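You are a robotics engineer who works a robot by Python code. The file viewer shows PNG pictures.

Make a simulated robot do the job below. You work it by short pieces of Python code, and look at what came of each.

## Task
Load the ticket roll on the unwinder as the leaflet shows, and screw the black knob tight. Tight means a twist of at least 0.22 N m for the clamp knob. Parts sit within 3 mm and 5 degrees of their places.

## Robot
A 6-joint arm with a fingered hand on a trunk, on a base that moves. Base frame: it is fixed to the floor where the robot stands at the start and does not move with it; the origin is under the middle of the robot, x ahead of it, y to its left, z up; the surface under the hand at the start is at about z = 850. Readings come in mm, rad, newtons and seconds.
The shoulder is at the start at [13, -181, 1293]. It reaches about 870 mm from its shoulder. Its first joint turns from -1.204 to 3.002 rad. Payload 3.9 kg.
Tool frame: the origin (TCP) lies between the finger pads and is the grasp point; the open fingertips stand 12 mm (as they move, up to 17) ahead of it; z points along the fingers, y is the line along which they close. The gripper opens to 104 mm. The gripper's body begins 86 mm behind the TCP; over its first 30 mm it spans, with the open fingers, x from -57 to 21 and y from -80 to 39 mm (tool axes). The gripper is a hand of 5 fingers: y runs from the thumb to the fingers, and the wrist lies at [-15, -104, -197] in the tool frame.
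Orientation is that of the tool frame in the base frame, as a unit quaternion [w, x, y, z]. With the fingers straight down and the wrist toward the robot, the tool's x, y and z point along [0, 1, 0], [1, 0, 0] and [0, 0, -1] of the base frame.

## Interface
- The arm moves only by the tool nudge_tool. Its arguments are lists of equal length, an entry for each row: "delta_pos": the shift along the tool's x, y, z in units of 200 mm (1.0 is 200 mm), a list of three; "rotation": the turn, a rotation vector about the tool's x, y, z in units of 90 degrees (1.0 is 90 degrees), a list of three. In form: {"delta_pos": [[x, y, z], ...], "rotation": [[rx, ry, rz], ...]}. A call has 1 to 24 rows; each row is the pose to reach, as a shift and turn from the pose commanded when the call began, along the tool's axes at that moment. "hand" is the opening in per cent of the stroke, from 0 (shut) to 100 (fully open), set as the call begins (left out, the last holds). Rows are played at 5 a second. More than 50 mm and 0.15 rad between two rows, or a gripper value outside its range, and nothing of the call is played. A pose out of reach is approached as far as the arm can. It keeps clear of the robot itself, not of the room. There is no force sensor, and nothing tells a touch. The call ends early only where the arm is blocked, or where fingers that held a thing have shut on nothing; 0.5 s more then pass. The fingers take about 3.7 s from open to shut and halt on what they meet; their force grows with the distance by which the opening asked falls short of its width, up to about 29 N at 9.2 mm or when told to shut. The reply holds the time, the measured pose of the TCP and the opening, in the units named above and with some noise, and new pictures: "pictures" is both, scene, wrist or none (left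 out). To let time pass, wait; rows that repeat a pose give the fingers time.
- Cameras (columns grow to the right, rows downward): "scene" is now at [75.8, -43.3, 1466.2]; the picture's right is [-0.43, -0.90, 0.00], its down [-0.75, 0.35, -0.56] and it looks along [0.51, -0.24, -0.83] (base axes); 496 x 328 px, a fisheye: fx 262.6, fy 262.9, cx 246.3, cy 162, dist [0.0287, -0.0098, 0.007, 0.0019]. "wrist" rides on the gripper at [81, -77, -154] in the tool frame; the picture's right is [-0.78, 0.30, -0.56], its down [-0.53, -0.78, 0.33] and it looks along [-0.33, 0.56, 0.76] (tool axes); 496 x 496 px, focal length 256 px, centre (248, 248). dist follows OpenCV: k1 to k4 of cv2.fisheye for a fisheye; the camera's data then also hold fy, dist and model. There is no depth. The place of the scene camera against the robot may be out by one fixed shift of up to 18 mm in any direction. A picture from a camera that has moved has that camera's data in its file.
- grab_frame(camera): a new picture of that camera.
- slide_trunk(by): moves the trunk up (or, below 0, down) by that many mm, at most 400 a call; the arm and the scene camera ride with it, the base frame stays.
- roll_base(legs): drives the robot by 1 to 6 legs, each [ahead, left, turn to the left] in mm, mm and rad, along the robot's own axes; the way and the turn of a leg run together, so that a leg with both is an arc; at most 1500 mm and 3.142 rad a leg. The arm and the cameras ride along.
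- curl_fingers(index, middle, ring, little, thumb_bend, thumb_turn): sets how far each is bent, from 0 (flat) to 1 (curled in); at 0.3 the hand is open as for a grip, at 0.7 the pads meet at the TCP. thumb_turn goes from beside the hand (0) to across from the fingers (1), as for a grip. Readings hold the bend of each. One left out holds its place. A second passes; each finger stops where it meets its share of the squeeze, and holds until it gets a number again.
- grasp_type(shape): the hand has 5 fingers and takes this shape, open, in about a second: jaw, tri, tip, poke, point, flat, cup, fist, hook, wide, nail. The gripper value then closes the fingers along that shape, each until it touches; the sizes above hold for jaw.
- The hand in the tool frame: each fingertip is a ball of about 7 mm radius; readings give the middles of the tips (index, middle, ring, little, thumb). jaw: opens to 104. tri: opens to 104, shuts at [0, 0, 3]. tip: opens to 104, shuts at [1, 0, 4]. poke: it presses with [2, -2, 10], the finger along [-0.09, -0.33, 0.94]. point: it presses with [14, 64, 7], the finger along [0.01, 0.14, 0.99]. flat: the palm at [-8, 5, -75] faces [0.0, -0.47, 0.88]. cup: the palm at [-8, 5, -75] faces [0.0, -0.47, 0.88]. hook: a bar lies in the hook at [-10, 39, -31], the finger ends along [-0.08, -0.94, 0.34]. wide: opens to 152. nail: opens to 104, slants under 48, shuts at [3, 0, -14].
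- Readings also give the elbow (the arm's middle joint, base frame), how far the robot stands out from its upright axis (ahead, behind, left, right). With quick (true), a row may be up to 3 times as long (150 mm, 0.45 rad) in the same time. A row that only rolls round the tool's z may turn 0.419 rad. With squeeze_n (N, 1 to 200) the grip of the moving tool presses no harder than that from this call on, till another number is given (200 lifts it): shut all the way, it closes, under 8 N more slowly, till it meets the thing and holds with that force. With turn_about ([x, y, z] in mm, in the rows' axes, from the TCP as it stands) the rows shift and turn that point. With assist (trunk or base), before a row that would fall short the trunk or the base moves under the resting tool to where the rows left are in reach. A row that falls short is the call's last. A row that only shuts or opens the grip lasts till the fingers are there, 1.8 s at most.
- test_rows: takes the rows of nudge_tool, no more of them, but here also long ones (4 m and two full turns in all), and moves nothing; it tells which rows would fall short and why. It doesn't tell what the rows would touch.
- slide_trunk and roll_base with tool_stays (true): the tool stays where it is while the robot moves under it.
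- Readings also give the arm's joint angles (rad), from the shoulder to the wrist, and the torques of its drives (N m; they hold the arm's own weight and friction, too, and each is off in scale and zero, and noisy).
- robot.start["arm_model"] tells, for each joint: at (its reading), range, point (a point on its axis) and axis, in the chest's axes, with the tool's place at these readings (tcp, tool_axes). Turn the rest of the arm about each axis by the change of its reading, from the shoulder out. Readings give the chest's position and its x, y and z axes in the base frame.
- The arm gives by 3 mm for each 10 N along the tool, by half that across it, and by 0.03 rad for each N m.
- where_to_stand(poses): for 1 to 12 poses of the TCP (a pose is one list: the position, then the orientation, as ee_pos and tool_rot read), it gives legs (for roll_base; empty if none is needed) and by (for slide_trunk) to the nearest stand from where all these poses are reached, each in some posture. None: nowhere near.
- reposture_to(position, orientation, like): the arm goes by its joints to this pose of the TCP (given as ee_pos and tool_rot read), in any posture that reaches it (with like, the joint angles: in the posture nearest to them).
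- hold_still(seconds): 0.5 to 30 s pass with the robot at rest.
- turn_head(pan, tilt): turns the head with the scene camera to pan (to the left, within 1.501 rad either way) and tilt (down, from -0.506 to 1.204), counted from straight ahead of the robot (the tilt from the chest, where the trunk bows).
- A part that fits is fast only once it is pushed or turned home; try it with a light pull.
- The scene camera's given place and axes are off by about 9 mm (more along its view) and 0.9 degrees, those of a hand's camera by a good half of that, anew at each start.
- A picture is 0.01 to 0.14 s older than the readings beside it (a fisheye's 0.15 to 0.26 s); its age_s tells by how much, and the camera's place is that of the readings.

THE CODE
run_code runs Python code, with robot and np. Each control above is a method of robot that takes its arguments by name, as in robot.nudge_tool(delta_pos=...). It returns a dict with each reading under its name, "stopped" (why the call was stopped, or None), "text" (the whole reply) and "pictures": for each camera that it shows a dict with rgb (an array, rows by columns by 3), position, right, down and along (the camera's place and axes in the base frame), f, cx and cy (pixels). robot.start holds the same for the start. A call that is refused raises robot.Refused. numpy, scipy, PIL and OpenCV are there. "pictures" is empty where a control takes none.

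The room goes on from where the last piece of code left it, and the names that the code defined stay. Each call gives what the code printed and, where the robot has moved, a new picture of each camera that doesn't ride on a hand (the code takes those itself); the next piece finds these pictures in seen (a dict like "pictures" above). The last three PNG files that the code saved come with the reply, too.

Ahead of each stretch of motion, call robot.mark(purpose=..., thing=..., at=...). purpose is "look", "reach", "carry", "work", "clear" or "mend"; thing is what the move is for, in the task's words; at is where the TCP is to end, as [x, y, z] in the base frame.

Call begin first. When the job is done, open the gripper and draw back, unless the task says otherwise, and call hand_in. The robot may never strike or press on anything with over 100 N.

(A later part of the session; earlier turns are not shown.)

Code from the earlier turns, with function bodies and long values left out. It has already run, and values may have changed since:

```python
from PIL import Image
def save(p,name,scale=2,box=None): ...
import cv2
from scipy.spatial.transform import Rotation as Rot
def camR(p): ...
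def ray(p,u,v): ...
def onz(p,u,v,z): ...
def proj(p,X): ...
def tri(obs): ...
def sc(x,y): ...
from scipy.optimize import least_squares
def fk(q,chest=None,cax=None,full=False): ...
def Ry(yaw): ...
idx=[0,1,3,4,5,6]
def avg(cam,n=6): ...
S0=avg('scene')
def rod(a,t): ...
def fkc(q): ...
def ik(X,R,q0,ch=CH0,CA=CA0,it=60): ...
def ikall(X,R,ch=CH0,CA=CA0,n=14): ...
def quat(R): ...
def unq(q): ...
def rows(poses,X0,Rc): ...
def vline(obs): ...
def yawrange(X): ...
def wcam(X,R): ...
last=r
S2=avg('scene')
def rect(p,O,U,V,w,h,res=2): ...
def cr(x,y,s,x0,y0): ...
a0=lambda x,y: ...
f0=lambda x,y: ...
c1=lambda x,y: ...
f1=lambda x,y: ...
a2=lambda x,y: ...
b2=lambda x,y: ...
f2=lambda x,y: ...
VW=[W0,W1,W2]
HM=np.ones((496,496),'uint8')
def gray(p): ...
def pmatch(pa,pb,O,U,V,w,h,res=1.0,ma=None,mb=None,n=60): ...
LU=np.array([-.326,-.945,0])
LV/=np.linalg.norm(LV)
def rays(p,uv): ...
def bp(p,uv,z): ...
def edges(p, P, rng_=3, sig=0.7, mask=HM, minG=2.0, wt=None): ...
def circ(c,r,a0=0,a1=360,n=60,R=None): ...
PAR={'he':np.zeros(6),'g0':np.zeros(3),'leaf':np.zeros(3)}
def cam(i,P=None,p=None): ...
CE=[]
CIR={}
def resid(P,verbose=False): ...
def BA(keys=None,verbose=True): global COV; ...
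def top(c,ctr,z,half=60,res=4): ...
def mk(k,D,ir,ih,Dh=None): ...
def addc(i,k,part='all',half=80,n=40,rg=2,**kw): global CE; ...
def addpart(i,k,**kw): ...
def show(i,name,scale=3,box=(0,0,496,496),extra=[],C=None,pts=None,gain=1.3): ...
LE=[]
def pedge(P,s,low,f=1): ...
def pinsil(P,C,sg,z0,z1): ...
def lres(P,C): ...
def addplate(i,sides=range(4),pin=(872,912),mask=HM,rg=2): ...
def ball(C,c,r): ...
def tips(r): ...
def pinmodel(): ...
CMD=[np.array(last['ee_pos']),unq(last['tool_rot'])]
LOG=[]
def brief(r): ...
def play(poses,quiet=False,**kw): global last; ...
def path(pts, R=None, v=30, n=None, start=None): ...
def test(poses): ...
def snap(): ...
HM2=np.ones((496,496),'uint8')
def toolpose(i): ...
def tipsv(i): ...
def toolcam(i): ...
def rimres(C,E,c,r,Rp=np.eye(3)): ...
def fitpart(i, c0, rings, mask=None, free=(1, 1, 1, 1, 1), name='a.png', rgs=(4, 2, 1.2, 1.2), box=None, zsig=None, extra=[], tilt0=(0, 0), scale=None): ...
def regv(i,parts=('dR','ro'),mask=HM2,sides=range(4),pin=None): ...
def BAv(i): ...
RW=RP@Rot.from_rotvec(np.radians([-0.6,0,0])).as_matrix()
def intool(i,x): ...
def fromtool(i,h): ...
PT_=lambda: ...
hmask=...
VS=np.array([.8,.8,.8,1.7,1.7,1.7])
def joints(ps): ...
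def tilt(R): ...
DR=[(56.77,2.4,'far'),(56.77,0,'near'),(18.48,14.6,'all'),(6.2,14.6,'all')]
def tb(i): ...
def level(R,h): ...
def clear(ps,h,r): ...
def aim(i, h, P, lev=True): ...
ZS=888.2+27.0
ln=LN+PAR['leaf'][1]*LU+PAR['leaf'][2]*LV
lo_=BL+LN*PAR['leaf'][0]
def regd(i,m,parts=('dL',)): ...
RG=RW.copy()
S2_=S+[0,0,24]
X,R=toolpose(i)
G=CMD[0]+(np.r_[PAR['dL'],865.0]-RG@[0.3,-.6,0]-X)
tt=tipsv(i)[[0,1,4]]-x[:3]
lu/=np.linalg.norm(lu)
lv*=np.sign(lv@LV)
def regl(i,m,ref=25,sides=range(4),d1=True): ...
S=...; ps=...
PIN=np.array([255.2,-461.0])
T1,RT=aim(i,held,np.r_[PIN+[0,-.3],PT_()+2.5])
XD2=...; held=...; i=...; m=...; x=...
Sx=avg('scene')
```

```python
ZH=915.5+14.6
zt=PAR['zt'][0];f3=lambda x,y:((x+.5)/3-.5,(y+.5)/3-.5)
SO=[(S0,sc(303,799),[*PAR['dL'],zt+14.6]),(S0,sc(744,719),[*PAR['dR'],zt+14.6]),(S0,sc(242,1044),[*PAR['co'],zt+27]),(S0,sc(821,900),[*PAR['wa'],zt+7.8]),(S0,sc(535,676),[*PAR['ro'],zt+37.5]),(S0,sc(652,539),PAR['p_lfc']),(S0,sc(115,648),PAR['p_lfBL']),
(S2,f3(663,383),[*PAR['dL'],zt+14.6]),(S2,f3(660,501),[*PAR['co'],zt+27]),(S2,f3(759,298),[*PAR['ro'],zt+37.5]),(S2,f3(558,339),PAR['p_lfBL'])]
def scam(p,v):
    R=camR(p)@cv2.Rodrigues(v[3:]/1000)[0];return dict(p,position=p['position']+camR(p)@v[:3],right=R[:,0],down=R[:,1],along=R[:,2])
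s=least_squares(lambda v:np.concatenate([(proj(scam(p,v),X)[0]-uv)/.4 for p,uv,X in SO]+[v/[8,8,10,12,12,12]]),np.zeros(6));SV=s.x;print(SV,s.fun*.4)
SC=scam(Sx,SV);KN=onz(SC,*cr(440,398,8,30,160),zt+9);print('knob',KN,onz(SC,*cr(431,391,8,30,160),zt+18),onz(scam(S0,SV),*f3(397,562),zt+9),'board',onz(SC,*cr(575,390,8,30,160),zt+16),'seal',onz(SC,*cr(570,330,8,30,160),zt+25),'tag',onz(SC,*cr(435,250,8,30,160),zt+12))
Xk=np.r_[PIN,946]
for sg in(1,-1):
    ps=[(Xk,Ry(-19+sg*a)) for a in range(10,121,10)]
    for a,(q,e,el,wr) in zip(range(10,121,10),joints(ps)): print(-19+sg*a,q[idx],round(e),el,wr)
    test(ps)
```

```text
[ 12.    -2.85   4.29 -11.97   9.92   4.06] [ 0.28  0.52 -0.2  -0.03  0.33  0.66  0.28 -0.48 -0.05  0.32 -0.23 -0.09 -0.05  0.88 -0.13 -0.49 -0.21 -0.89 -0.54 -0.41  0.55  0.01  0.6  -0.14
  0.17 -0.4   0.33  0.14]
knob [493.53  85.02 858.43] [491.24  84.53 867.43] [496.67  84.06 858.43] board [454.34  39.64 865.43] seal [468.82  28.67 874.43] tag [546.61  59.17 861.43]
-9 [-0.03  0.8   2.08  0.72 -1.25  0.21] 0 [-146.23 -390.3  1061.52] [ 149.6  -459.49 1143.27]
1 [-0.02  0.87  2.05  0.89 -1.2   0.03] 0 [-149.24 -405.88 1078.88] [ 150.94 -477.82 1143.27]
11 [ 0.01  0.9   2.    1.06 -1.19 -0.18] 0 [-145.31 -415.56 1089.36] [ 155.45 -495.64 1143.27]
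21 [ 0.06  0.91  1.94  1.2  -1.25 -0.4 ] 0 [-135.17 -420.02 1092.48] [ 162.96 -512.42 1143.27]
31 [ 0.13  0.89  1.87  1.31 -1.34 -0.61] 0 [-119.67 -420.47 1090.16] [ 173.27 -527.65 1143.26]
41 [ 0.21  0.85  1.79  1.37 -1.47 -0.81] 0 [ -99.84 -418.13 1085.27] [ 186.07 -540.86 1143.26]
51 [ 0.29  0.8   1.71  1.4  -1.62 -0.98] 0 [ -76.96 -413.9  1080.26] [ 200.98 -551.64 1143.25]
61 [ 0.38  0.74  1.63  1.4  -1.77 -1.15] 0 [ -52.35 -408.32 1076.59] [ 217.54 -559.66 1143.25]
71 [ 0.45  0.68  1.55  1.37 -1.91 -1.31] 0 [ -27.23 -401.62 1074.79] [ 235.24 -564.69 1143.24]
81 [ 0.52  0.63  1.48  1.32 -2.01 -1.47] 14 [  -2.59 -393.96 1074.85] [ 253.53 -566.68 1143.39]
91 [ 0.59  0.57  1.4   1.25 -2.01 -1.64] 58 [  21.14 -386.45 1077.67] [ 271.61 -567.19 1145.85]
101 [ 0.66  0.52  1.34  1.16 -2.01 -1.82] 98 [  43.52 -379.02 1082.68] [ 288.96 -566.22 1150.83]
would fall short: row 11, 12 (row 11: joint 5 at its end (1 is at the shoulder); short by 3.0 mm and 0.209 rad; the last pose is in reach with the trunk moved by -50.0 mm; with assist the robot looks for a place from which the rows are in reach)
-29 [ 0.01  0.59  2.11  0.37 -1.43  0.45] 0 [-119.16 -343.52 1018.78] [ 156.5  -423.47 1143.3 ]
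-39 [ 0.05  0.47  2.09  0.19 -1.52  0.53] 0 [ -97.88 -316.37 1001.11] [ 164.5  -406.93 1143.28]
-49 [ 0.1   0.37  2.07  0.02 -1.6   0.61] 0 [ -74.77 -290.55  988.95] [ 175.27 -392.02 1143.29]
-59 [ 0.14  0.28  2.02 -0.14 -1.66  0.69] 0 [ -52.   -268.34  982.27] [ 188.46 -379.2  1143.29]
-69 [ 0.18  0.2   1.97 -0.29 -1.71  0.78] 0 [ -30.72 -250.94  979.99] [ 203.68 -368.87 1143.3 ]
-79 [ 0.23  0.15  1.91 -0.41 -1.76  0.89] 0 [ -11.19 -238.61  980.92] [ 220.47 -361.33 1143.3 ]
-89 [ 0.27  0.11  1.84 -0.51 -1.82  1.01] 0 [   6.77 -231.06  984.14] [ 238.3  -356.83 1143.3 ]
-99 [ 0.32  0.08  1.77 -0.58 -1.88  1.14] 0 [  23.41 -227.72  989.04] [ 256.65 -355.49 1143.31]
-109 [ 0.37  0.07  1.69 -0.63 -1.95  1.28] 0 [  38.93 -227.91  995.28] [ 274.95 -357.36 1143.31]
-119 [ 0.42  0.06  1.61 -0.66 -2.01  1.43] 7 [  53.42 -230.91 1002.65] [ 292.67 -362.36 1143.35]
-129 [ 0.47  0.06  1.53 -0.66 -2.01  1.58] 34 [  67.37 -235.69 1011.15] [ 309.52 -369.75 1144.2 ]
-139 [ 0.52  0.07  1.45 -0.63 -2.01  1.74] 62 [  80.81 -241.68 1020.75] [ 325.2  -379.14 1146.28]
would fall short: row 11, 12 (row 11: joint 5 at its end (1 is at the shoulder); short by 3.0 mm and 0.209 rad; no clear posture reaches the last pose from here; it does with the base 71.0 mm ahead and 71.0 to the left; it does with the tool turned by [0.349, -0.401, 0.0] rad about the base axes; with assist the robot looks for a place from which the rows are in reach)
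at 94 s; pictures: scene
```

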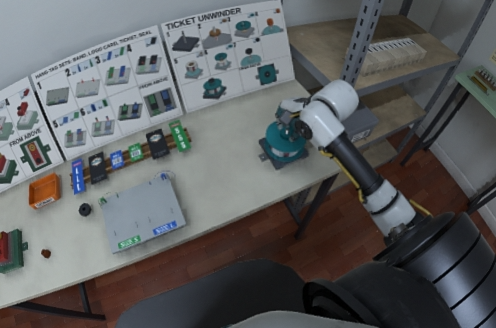

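```python
KN=np.array([494.5,84.5]);Bxy=np.array(last['robot x, y, heading'][:2]);TURN=np.radians(48)
Hh=np.r_[Bxy+Rot.from_euler('z',-TURN).as_matrix()[:2,:2]@(KN-Bxy),950];S=CMD[0].copy();RH=tilt(Ry(-6))
ps=path([[S[0],S[1],985],[S[0]+15,S[1]+15,1000],[Hh[0]-30,Hh[1]-30,965],Hh],RH,v=26,start=(S+[0,0,5],CMD[1]))
for (X,R) in ps[:5]: print(X,'pin top in tool',R.T@(np.r_[PIN,942]-X))
print(Hh,joints(ps+[(Hh-[0,0,87],RH)])[-2:])
if test(ps+[(Hh-[0,0,87],RH),(Hh+[5,10,-87],RH)]):
    robot.mark(purpose='clear',thing='upper teal disc',at=(S+[0,0,5]).round().tolist())
    play([(S+[0,0,3],CMD[1]),(S+[0,0,5],CMD[1])],hand=50,quiet=True)
    robot.mark(purpose='reach',thing='black knob',at=[494,85,864])
    r=play(ps);i=snap();VC=i
    if not r['stopped']:
        def roll(a):
            global last
            b0=np.array(last['robot x, y, heading']);r=robot.roll_base(legs=[[0,0,float(a)]]);last=r;b1=np.array(r['robot x, y, heading']);Rz=Rot.from_euler('z',b1[2]-b0[2]).as_matrix()
            CMD[:]=[np.r_[b1[:2],0]+Rz@(CMD[0]-np.r_[b0[:2],0]),Rz@CMD[1]];print(b0,b1);brief(r);return r
        roll(TURN);i=snap()
        show(i,'a.png',2,extra=[circ(np.r_[KN,zt+18],19)]);show(VC,'b.png',2)
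```

```text
[ 255.07 -461.88  943.9 ] pin top in tool [ 0.83 -0.16  1.92]
[ 258.76 -457.98  963.34] pin top in tool [-4.37 -2.6  21.24]
[ 272.41 -443.11  978.2 ] pin top in tool [-22.45 -12.05  35.74]
[ 291.85 -421.67  979.75] pin top in tool [-47.32 -26.71  36.91]
[ 311.86 -399.56  975.03] pin top in tool [-71.89 -43.45  31.94]
[ 369.11 -337.94  950.  ] [(array([ 0.32, -0.01,  0.  ,  1.93,  0.13, -1.6 , -0.18]), np.float64(0.00030022311940064667), array([  33.97, -199.28,  988.13]), array([ 261.51, -341.72, 1146.15])), (array([ 0.22, -0.01,  0.  ,  1.77,  0.13, -1.33, -0.21]), np.float64(0.17332190761253954), array([   2.84, -189.14,  976.25]), array([ 261.44, -341.7 , 1059.32]))]
every row is in reach
t 97.5 stop None ee [372.0, -337.5, 949.1] cmd [ 369.11 -337.94  950.  ] rot err [ 0.11  0.03 -0.16] w 52.6 
 tips [[8.5, 33.3, 4.2], [-9.4, 32.7, 3.4], [-25.8, -7.0, -55.3], [-36.1, -8.1, -61.9], [0.5, -33.4, 3.2]] bend [0.49, 0.5, 0.95, 0.96, 0.49, 1.0] 
 q [0.332, -0.024, 0.0, 1.927, 0.11, -1.604, -0.18] tau [12.55, 0.57, -0.41, 6.36, -0.58, 0.8, -0.05] chest [-68.5, 20.7, 1291.7]
view 41 HE [  81.21  -78.22 -155.42] HE cmd [  81.87  -75.07 -154.69]
[-42.6   14.1   -0.33] [-40.3   13.     0.49]
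t 100.1 stop None ee [497.2, 79.3, 950.3] cmd [497.84  74.93 950.  ] rot err [ 0.29  0.02 -0.13] w 52.6 
 tips [[8.5, 33.3, 4.2], [-9.4, 32.7, 3.4], [-25.8, -7.0, -55.3], [-36.1, -8.1, -61.9], [0.5, -33.4, 3.2]] bend [0.49, 0.5, 0.95, 0.96, 0.49, 1.0] 
 q [0.33, -0.024, 0.0, 1.929, 0.11, -1.604, -0.18] tau [12.19, 1.03, -0.26, 6.37, -0.48, 0.77, 0.03] chest [-66.4, 1.4, 1293.3]
view 42 HE [  82.36  -76.07 -152.22] HE cmd [  85.65  -73.97 -152.58]
at 100 s; pictures: scene, a.png, b.png
```

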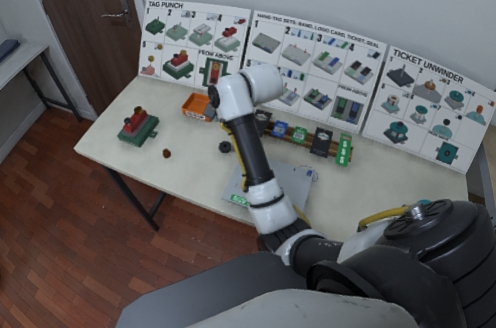

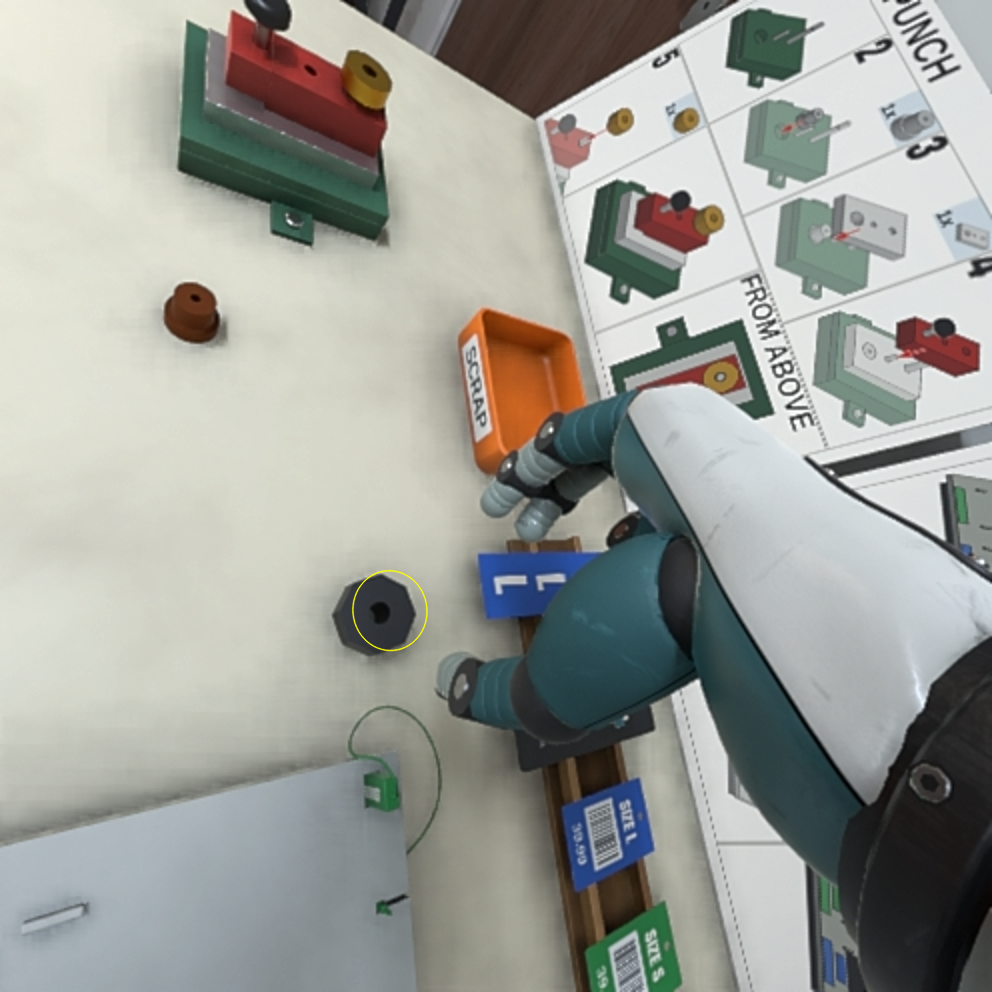

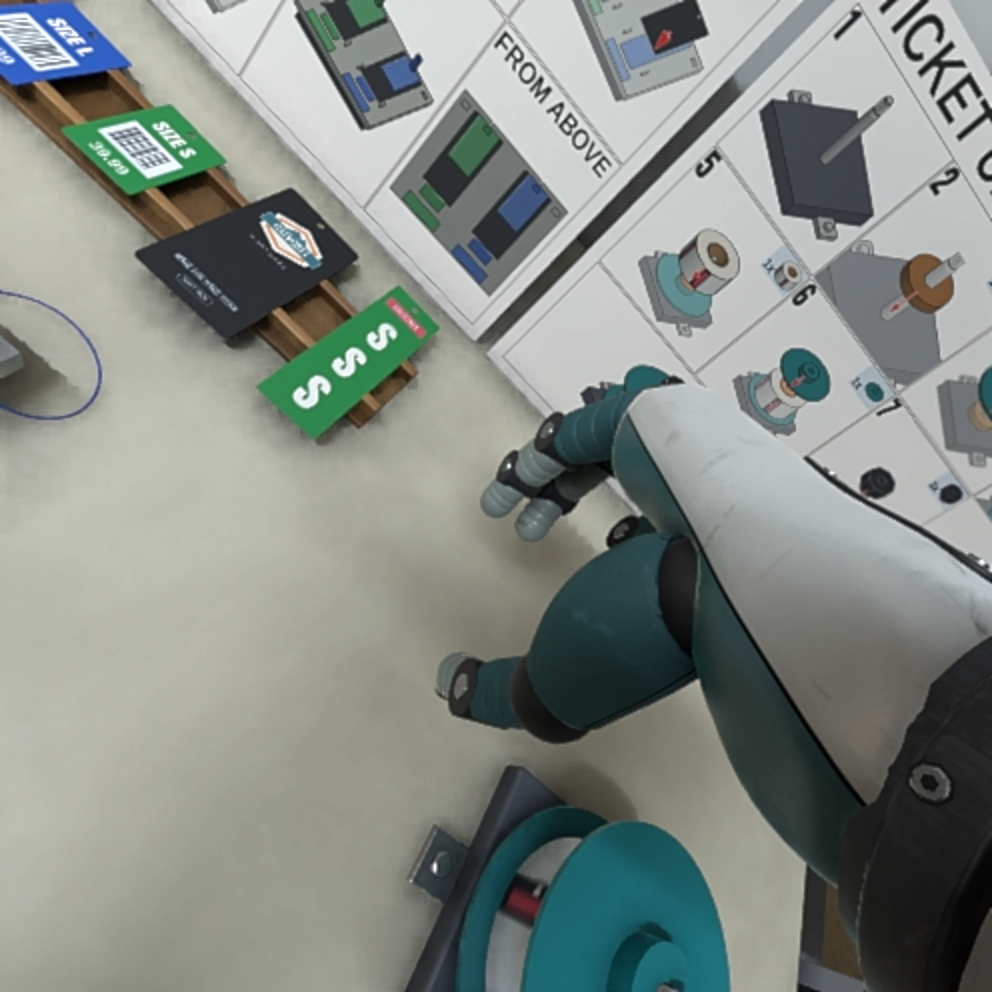

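```python
C=cam(42);Cb=dict(C,rgb=(255*(C['rgb']/255.)**.55).astype('uint8'))
kn=bp(C,[[379.5/2-.25,612.5/2-.25]],zt+16)[0];print(kn,toolpose(42)[0])
print('loop',bp(C,[[385/2,707/2],[352/2,735/2],[420/2,722/2]],zt+24),'corner',bp(C,[[396/2,752/2],[300/2,775/2]],zt+16))
save(Cb,'a.png',12,(155,275,225,340));Image.fromarray(top(Cb,kn,zt+16,35,12)).save('b.png')
save(dict(rgb=(255*(VW[3]['rgb']/255.)**.6)),'c.png',6,(240,0,340,140))
```

```text
[489.34  85.18 865.43] [495.76  79.91 950.74]
loop [[472.61  46.34 873.43]
 [455.48  43.15 873.43]
 [485.02  32.8  873.43]] corner [[472.97  25.33 865.43]
 [433.77  38.4  865.43]]
at 100 s; pictures: a.png, b.png, c.png
```

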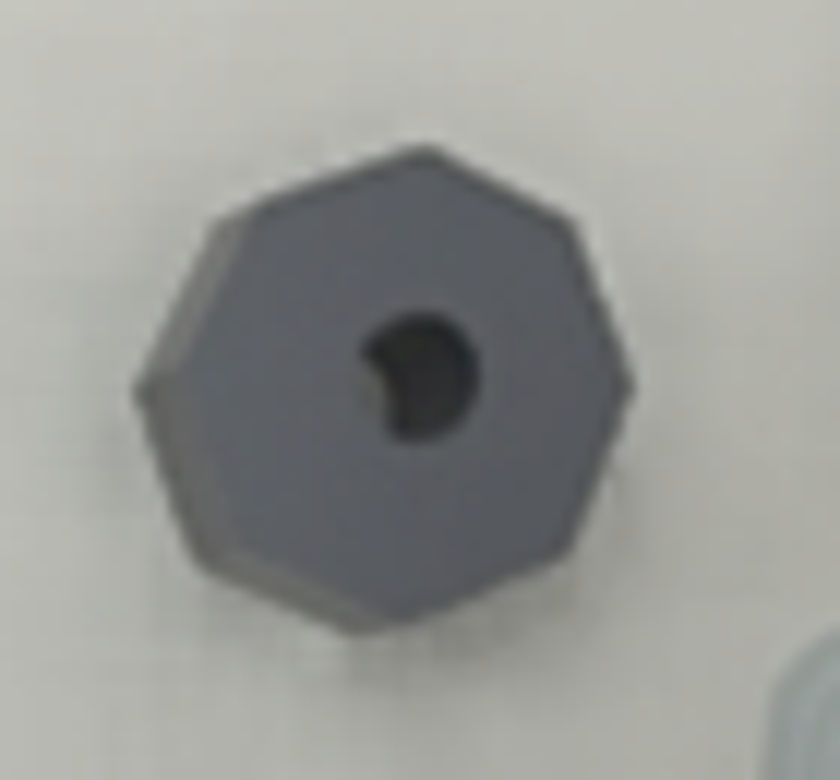

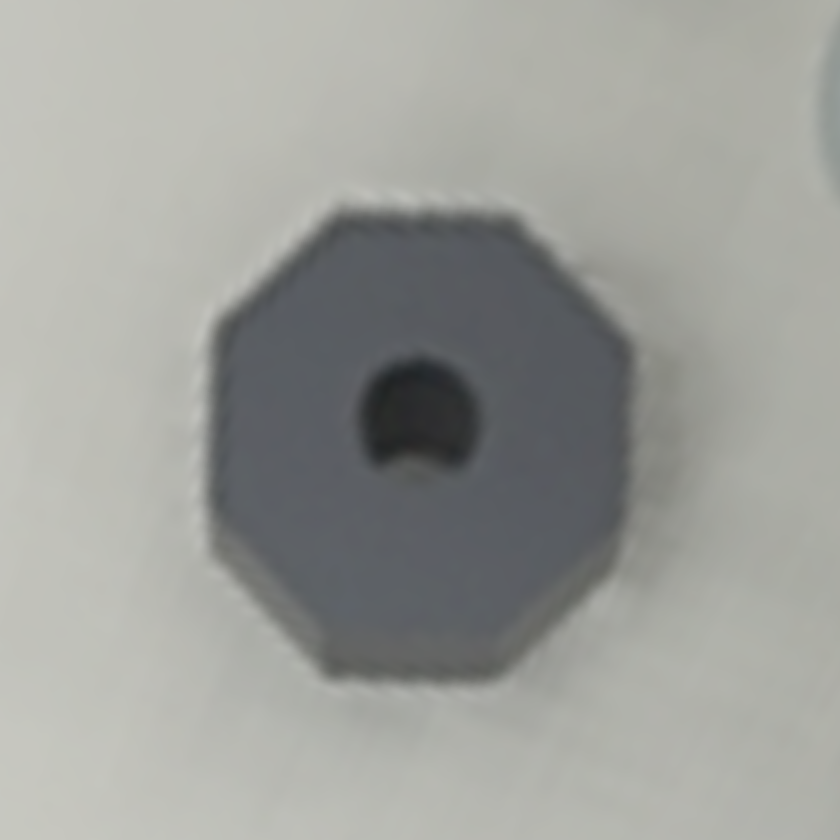

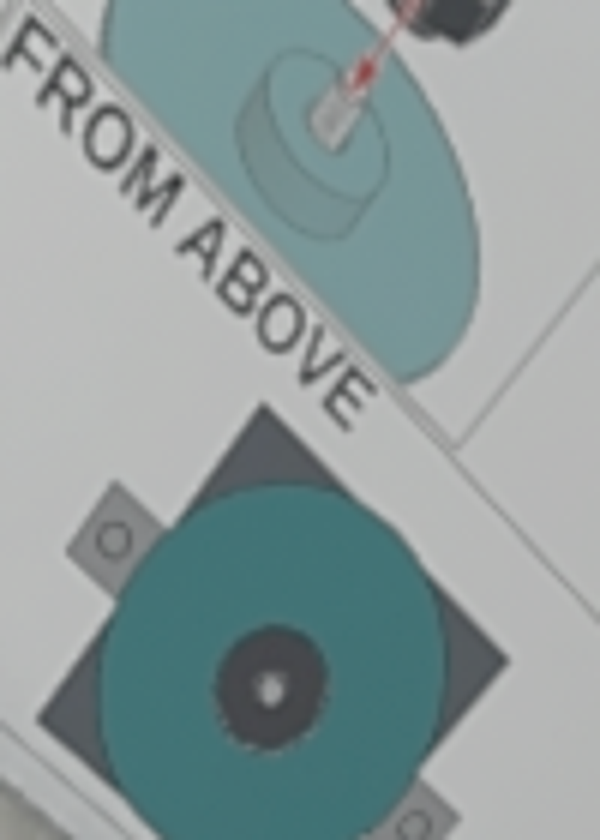

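```python
def recmd(ia,ib,cmd):
    Xa,Ra=toolpose(ia);Xb,Rb=toolpose(ib);a=Rot.from_matrix(Rb@Ra.T).as_rotvec()[2];Rz=Rot.from_euler('z',a).as_matrix()
    X=Xb+Rz@(cmd[0]-Xa);X[2]=cmd[0][2];CMD[:]=[X,Rz@cmd[1]];print('cmd',X,np.degrees(a))
recmd(41,42,LOG[-1][:2])
KN=bp(C,[cr(419,378,12,155,275)],zt+18.5)[0][:2]
RG=tilt(Ry(43.5));X,R=toolpose(42);G=CMD[0]+np.r_[KN,887]-RG@[0,0,0]-X
play(path([G+[0,0,25],G],RG,v=16),hand=44);i=snap();C=cam(i);Cb=dict(C,rgb=(255*(C['rgb']/255.)**.55).astype('uint8'))
show(i,'a.png',5,(150,220,330,430),C=Cb,gain=1,extra=tb(i));Image.fromarray(top(Cb,KN,zt+18.5,35,12)).save('b.png');print(KN,toolpose(i)[0])
```

```text
cmd [496.16  78.78 950.  ] 47.150923116074466
t 101.9 stop None ee [490.0, 86.1, 886.9] cmd [488.61  84.06 886.26] rot err [ 0.32  0.12 -0.38] w 45.6 
 tips [[9.5, 29.8, 3.8], [-9.1, 29.0, 3.7], [-25.8, -7.0, -55.3], [-37.5, -7.8, -61.6], [0.6, -31.0, 3.0]] bend [0.52, 0.52, 0.95, 0.96, 0.53, 1.0] 
 q [0.243, -0.04, 0.0, 1.827, 0.122, -1.419, -0.239] tau [11.55, -0.4, -0.25, 6.86, -0.61, 0.83, -0.01] chest [-66.5, 1.5, 1293.3]
view 43 HE [  83.16  -76.74 -151.34] HE cmd [  83.36  -74.14 -152.22]
[488.21  85.19] [487.68  86.55 886.59]
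at 102 s; pictures: scene, a.png, b.png
```

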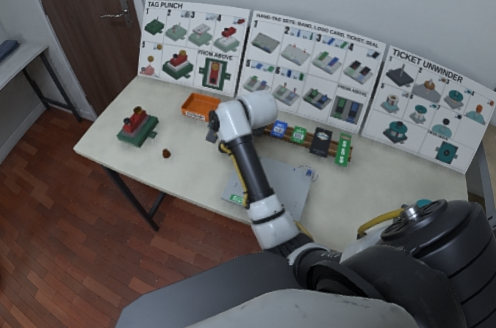

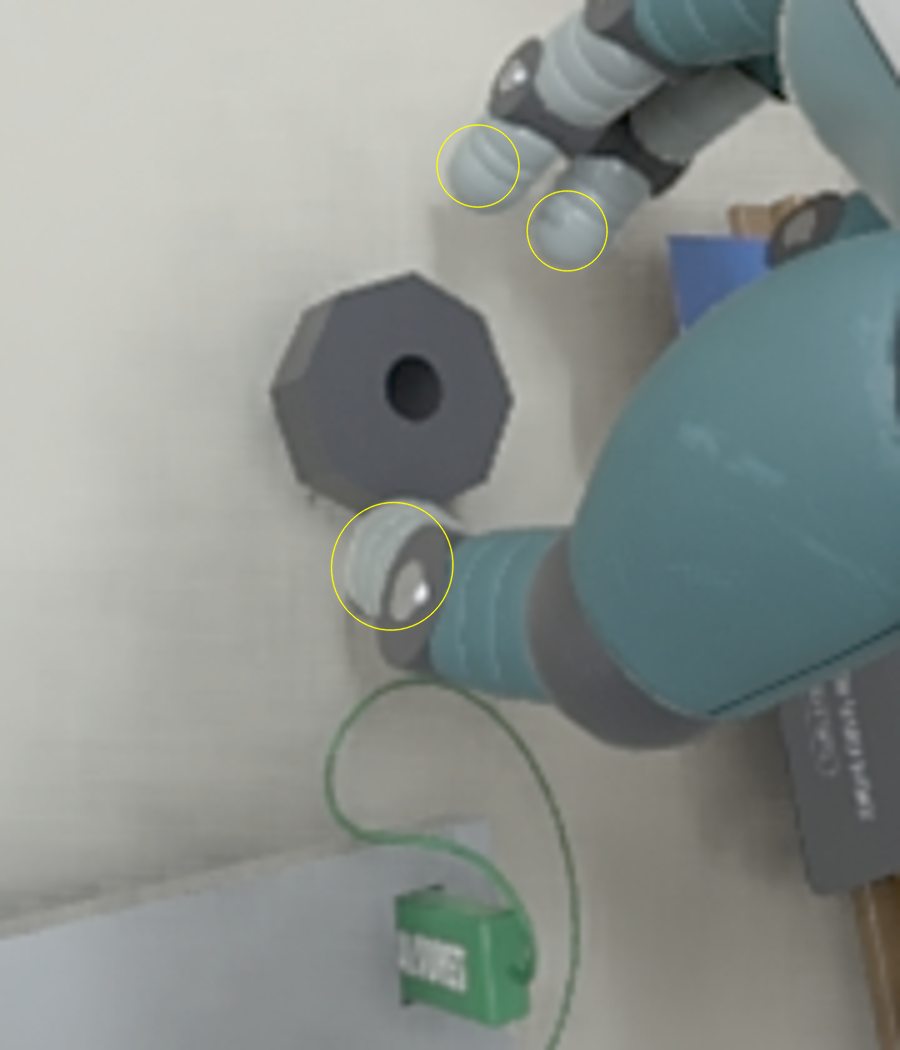

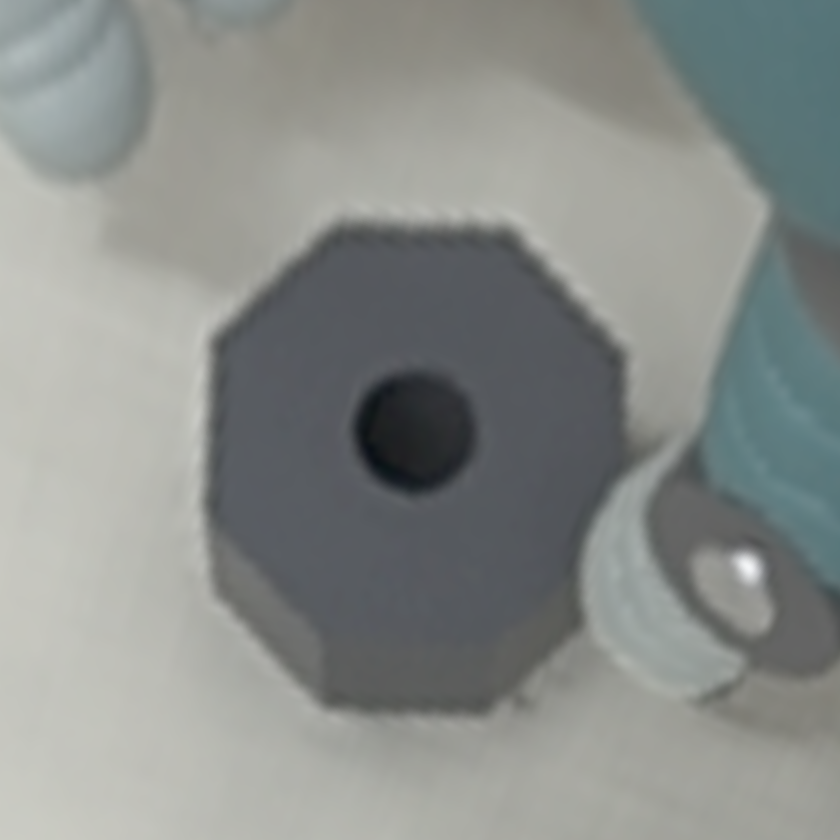

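```python
def kR(x): return Rot.from_rotvec(np.radians([x[3],x[4],0])).as_matrix()@Rot.from_euler('z',x[5],degrees=True).as_matrix()
def kedge(x,K,s,low,f=1.):
    # x: top middle, tilts, yaw ; K: apothem, height of flats, hole radius
    a=s*np.pi/4;n=np.array([np.cos(a),np.sin(a),0]);t=np.array([-n[1],n[0],0])*K[0]*np.tan(np.pi/8)*f;c=n*K[0]-[0,0,K[1]*low];R=kR(x)
    return x[:3]+np.array([c-t,c+t])@R.T,R@n
def tipmask(i):
    m=np.ones((496,496),'uint8');C=cam(i);X,R=toolpose(i);t=tipsv(i)[4]
    uv=proj(C,np.vstack([ball(C,t,9.5),ball(C,t+R@[0,-6,-18],10.5)]));cv2.fillConvexPoly(m,cv2.convexHull(uv.astype(np.int32)),0)
    cv2.fillPoly(m,[np.array([(225,330),(258,322),(265,295),(295,270),(340,262),(496,300),(496,496),(225,400)])],0);return m
def kobs(i,x,K,rg):
    C=cam(i);C=dict(C,rgb=255*(C['rgb']/255.)**.6);m=tipmask(i);O=[]
    for s in range(8):
        L,n=kedge(x,K,s,0,.7);near=(C['position']-L[0])@n
        for low in([0,1] if near>45 else [0] if near<0 else [1]):
            L=kedge(x,K,s,low,.7)[0];E=edges(C,np.linspace(L[0],L[1],9),min(rg,1.5) if (near>0 and not low) else rg,mask=m,minG=1.5)
            if len(E): O.append((s,low,E))
    E=edges(C,circ(x[:3],K[2],0,345,24,kR(x)),min(rg,3),mask=m)
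    if len(E): O.append((-1,0,E))
    return O
def kres(C,x,K,O):
    out=[]
    for s,low,E in O:
        if s<0: out.append(rimres(C,E,x[:3],K[2],kR(x)))
        else:
            y=proj(C,kedge(x,K,s,low)[0]);t=y[1]-y[0];t/=np.linalg.norm(t);out.append((E-y[0])[:,0]*t[1]-(E-y[0])[:,1]*t[0])
    return np.concatenate(out)
def kdraw(x,K): return [kedge(x,K,s,l)[0] for s in range(8) for l in(0,1)]+[circ(x[:3],K[2],R=kR(x))]
v=np.array([*KN,KN[0]-1,KN[1]+.4,zt+18.5,-1.5,17.3,10.4,5.1])
xa=lambda v:np.array([v[0],v[1],v[4],0,0,v[5]]);xb=lambda v:np.array([v[2],v[3],v[4],0,0,v[5]])
for rg in(2,1.2):
    Oa=kobs(42,xa(v),v[6:],rg);Ob=kobs(43,xb(v),v[6:],rg);Ca,Cb_=cam(42),cam(43)
    s=least_squares(lambda v:np.r_[kres(Ca,xa(v),v[6:],Oa),kres(Cb_,xb(v),v[6:],Ob)],v,loss='cauchy',f_scale=.3);v=s.x
print(v,v[4]-zt,.15*np.sqrt(np.diag(np.linalg.pinv(s.jac.T@s.jac))),np.median(np.abs(s.fun)))
show(-1,'a.png',10,(190,260,270,340),kdraw(xb(v),v[6:]),Cb,[o[2] for o in Ob],gain=1)
for z in(15,25,35,45):
    print(z,bp(cam(42),np.array([[385,707],[350,745],[420,722],[440,780]])/2,zt+z)[:,:2].tolist().__repr__()[:0],bp(cam(42),np.array([[385,707],[350,745],[440,780]])/2,zt+z)[:,:2].ravel(),bp(cam(43),[cr(420,680,5,150,220),cr(328,780,5,150,220),cr(576,920,5,150,220)],zt+z)[:,:2].ravel())
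ims=[rect(dict(cam(j),rgb=(255*(VW[j]['rgb']/255.)**.55).astype('uint8')),lo_-lv*190+lu*210,lu,lv,110,100,6) for j in(31,36)]
Image.fromarray(np.hstack(ims)).save('b.png')
ims=[rect(dict(cam(j),rgb=(255*(VW[j]['rgb']/255.)**.55).astype('uint8')),lo_-lv*100+lu*60,lu,lv,110,100,6) for j in(28,29)]
Image.fromarray(np.hstack(ims)).save('c.png')
```

```text
[487.79  85.3  486.66  85.6  868.68  -2.03  17.35  11.89   5.02] 19.255878381530124 [0.37 0.02 0.53 0.03 0.83 0.21 0.07 0.11 0.03] 0.09671098858769422
15  [475.98  44.71 455.95  38.18 487.7    3.47] [472.91  46.42 454.6   41.36 483.37   5.45]
25  [472.24  46.52 453.06  40.27 483.46   7.02] [467.49  48.96 450.24  44.19 477.35  10.35]
35  [468.5   48.34 450.16  42.35 479.23  10.57] [462.08  51.5  445.88  47.02 471.33  15.25]
45  [464.76  50.15 447.26  44.44 475.    14.12] [456.66  54.04 441.52  49.86 465.31  20.15]
at 102 s; pictures: a.png, b.png, c.png
```

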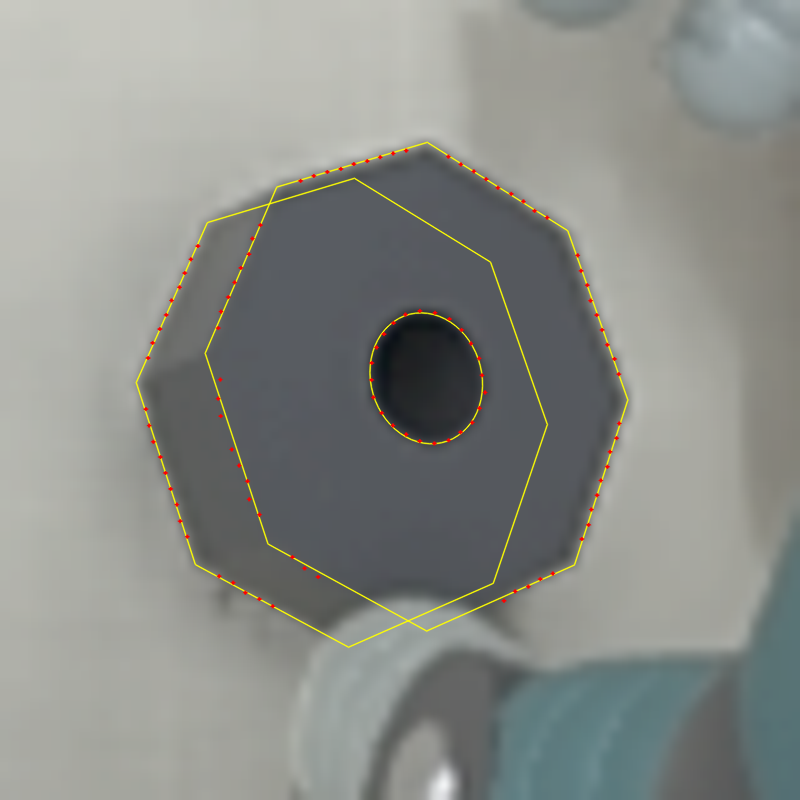

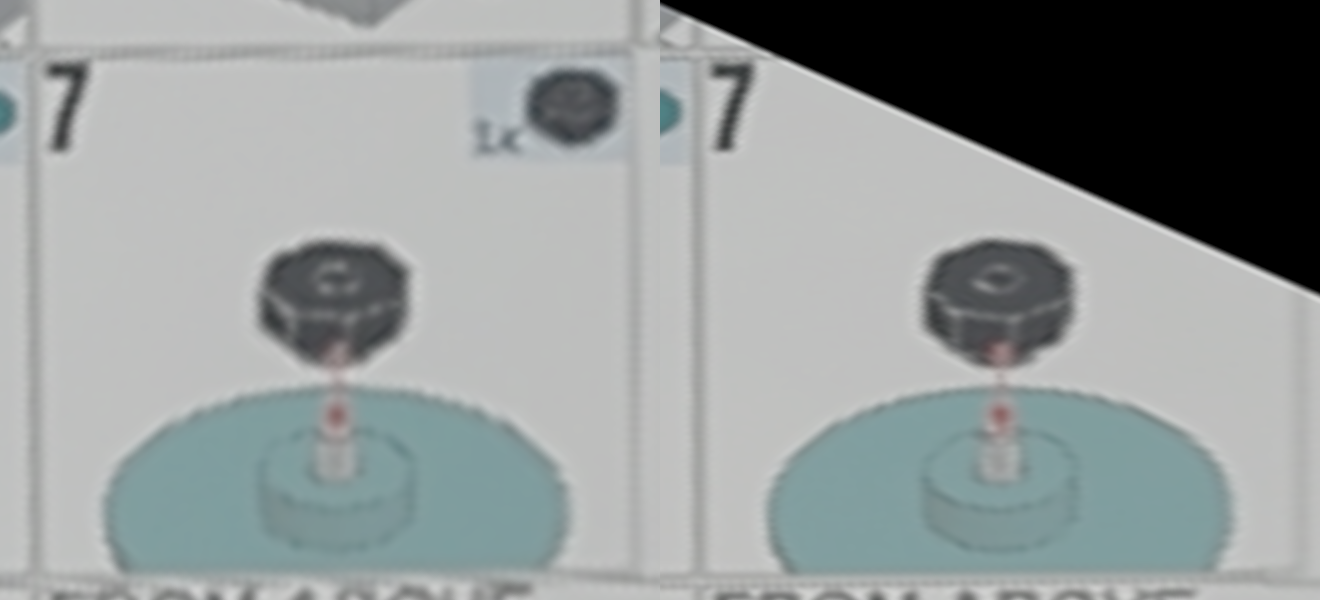

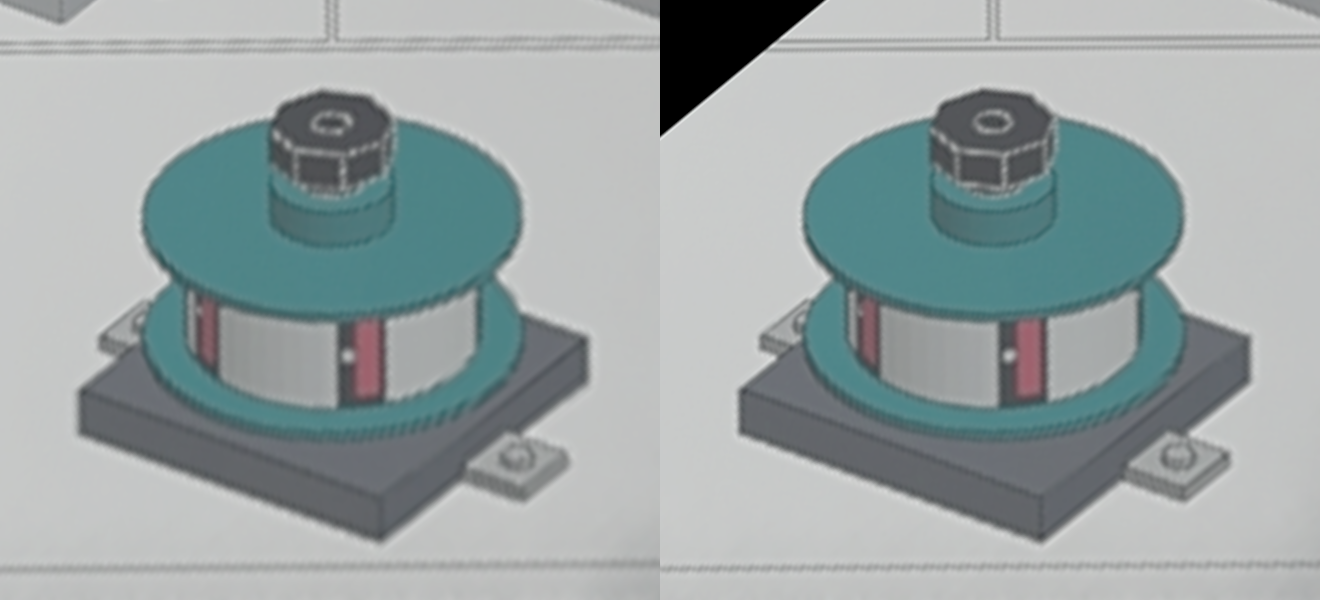

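```python
KK=np.array([17.39,11.9,5.03]);KH=18.8
def fitknob(i,x0,free=(1,1,1,1,1,1),name='a.png',rgs=(4,2,1.2,1.2),extra=[],pad=35,sig=None):
    x=np.array(x0,float);fr=np.array(free,bool);C=cam(i)
    for rg in rgs:
        O=kobs(i,x,KK,rg)
        def f(v):
            y=x.copy();y[fr]=v;return np.r_[kres(C,y,KK,O),.2*(y-x0)/np.array(sig if sig is not None else [50,50,50,30,30,90])]
        s=least_squares(f,x[fr],loss='cauchy',f_scale=.25*rg);x[fr]=s.x
    print('knob',x,'+-',.2*np.sqrt(np.diag(np.linalg.pinv(s.jac.T@s.jac))),'n',len(s.fun),'mad',np.median(np.abs(s.fun)).round(2))
    if name:
        uv=proj(C,np.vstack(kdraw(x,KK)));box=tuple(int(v) for v in np.clip(np.r_[uv.min(0)-pad,uv.max(0)+pad],0,496))
        show(-1,name,7,box,kdraw(x,KK)+extra,dict(C,rgb=255*(C['rgb']/255.)**.6),[o[2] for o in O],gain=1)
    return x
def kin(i,x):
    X,R=toolpose(i);return R.T@(x[:3]-kR(x)[:,2]*KH-X),R.T@kR(x)[:,2],R.T@kR(x)[:,0]
def kfrom(i,h):
    X,R=toolpose(i);n=R@h[1];e=R@h[2];return np.r_[X+R@h[0]+n*KH,np.degrees([-n[1],n[0],np.arctan2(e[1],e[0])])]
xk=fitknob(43,[v[2],v[3],zt+KH,0,0,-2],(1,1,0,0,0,1),None)
X,R=toolpose(43);RG=tilt(Ry(43.2));G=CMD[0]+np.r_[xk[:2],866]-RG@[0.3,0,0]-X
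play(path([G+[0,0,10],G],RG,v=9),quiet=True)
play([(G,RG)],hand=0,squeeze_n=7);i=snap()
xk=fitknob(i,xk,(1,1,0,0,0,1),extra=tb(i));held=kin(i,xk);print(held,tipsv(i)[[0,1,4]]-xk[:3])
xk_=fitknob(i,xk,name=None);KB=kin(i,xk_);print(KB);held0=held
```

```text
knob [486.94  85.6  868.23   0.     0.    -1.98] +- [0.03 0.03 0.4 ] n 113 mad 0.1
t 104.8 stop None ee [489.6, 82.9, 865.7] cmd [488.08  82.89 865.67] rot err [ 0.33  0.12 -0.08] w 32.6 
 tips [[8.7, 23.0, 4.8], [-9.1, 20.9, 3.8], [-25.0, -7.2, -59.6], [-35.9, -7.6, -66.0], [0.3, -24.0, 2.9]] bend [0.57, 0.59, 0.98, 0.99, 0.57, 1.0] 
 q [0.215, -0.031, 0.0, 1.791, 0.131, -1.356, -0.246] tau [11.37, 0.2, -0.22, 6.87, -0.59, 0.77, -0.02] chest [-66.6, 1.4, 1293.3]
view 44 HE [  81.7   -76.05 -152.44] HE cmd [  79.93  -75.18 -152.72]
knob [490.45  85.02 868.23   0.     0.    -1.55] +- [0.04 0.04 0.57] n 106 mad 0.23
(array([ 0.79,  2.69, 17.2 ]), array([ 0.  ,  0.01, -1.  ]), array([-0.7 ,  0.71,  0.01])) [[  9.37  19.51  -6.14]
 [ 19.97   5.05  -5.21]
 [-19.29 -18.69  -4.81]]
knob [488.87  84.97 870.57  -1.92  -0.36  -1.73] +- [0.17 0.03 0.25 0.36 0.25 0.41] n 103 mad 0.1
(array([ 1.29,  1.19, 14.83]), array([ 0.03,  0.03, -1.  ]), array([-0.7 ,  0.71, -0.  ]))
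at 105 s; pictures: scene, a.png
```

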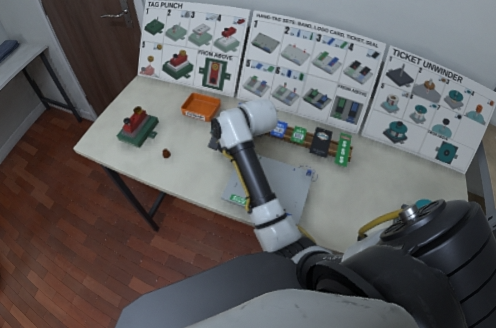

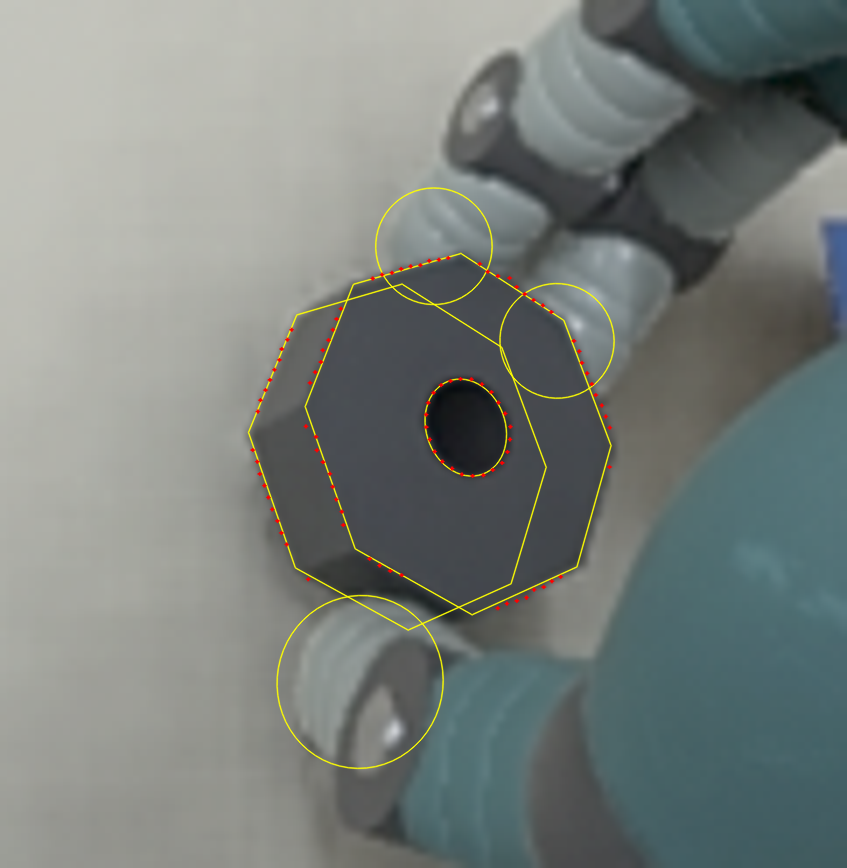

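```python
robot.mark(purpose='carry',thing='black knob',at=[*PIN.round(),956])
r=play(path([CMD[0]+[0,0,92]],v=18));i=snap();ia=i
xk=fitknob(i,kfrom(i,KB));held=kin(i,xk);print(held)
if not r['stopped'] and np.linalg.norm(held[0]-KB[0])<3.5:
    roll(-TURN);i=snap();recmd(ia,i,LOG[-1][:2])
    xk=fitknob(i,kfrom(i,held));held=kin(i,xk);print(held)
    show(i,'b.png',2,extra=pinmodel()+[circ(XD2[:3]+[0,0,2.4],56.8),circ(XD2[:3]+[0,0,14.6],18.5)])
```

```text
t 106.7 stop None ee [488.7, 85.1, 958.4] cmd [488.08  82.89 957.67] rot err [ 0.22  0.16 -0.08] w 32.6 
 tips [[8.7, 23.0, 4.8], [-9.1, 20.9, 3.8], [-24.6, -6.5, -64.3], [-37.9, -5.7, -69.1], [0.3, -24.0, 2.9]] bend [0.57, 0.6, 1.0, 1.0, 0.57, 1.0] 
 q [0.335, -0.04, 0.0, 1.957, 0.119, -1.641, -0.209] tau [13.29, -0.3, -0.03, 6.3, -0.56, 0.65, 0.03] chest [-66.2, 1.6, 1293.2]
view 45 HE [  82.59  -77.85 -152.27] HE cmd [  83.17  -75.84 -153.33]
knob [486.1   86.73 962.51  -2.08  -0.85  -1.62] +- [0.16 0.03 0.24 0.37 0.24 0.37] n 104 mad 0.09
(array([ 1.01,  1.32, 15.36]), array([ 0.04,  0.02, -1.  ]), array([-0.7 ,  0.71, -0.01]))
[-40.3   13.     0.49] [-43.7   15.    -0.32]
t 109.0 stop None ee [370.7, -325.0, 958.2] cmd [ 370.57 -320.35  957.67] rot err [ 0.18 -0.05 -0.24] w 32.6 
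 tips [[8.7, 23.0, 4.8], [-9.1, 20.9, 3.8], [-24.6, -6.5, -64.3], [-37.9, -5.7, -69.1], [0.3, -24.0, 2.9]] bend [0.57, 0.6, 1.0, 1.0, 0.57, 1.0] 
 q [0.335, -0.04, 0.0, 1.957, 0.119, -1.639, -0.208] tau [13.1, -0.55, -0.43, 6.25, -0.6, 0.76, -0.05] chest [-70.1, 21.6, 1291.8]
view 46 HE [  82.33  -77.24 -152.22] HE cmd [  77.54  -76.6  -152.94]
cmd [ 369.85 -325.88  957.67] -46.63198449323317
knob [ 371.45 -321.96  961.87   -1.7     0.14  -48.2 ] +- [0.11 0.11 0.23 0.27 0.32 0.38] n 105 mad 0.09
(array([ 0.97,  1.69, 15.76]), array([ 0.03,  0.01, -1.  ]), array([-0.7 ,  0.71, -0.01]))
at 109 s; pictures: scene, a.png, b.png
```

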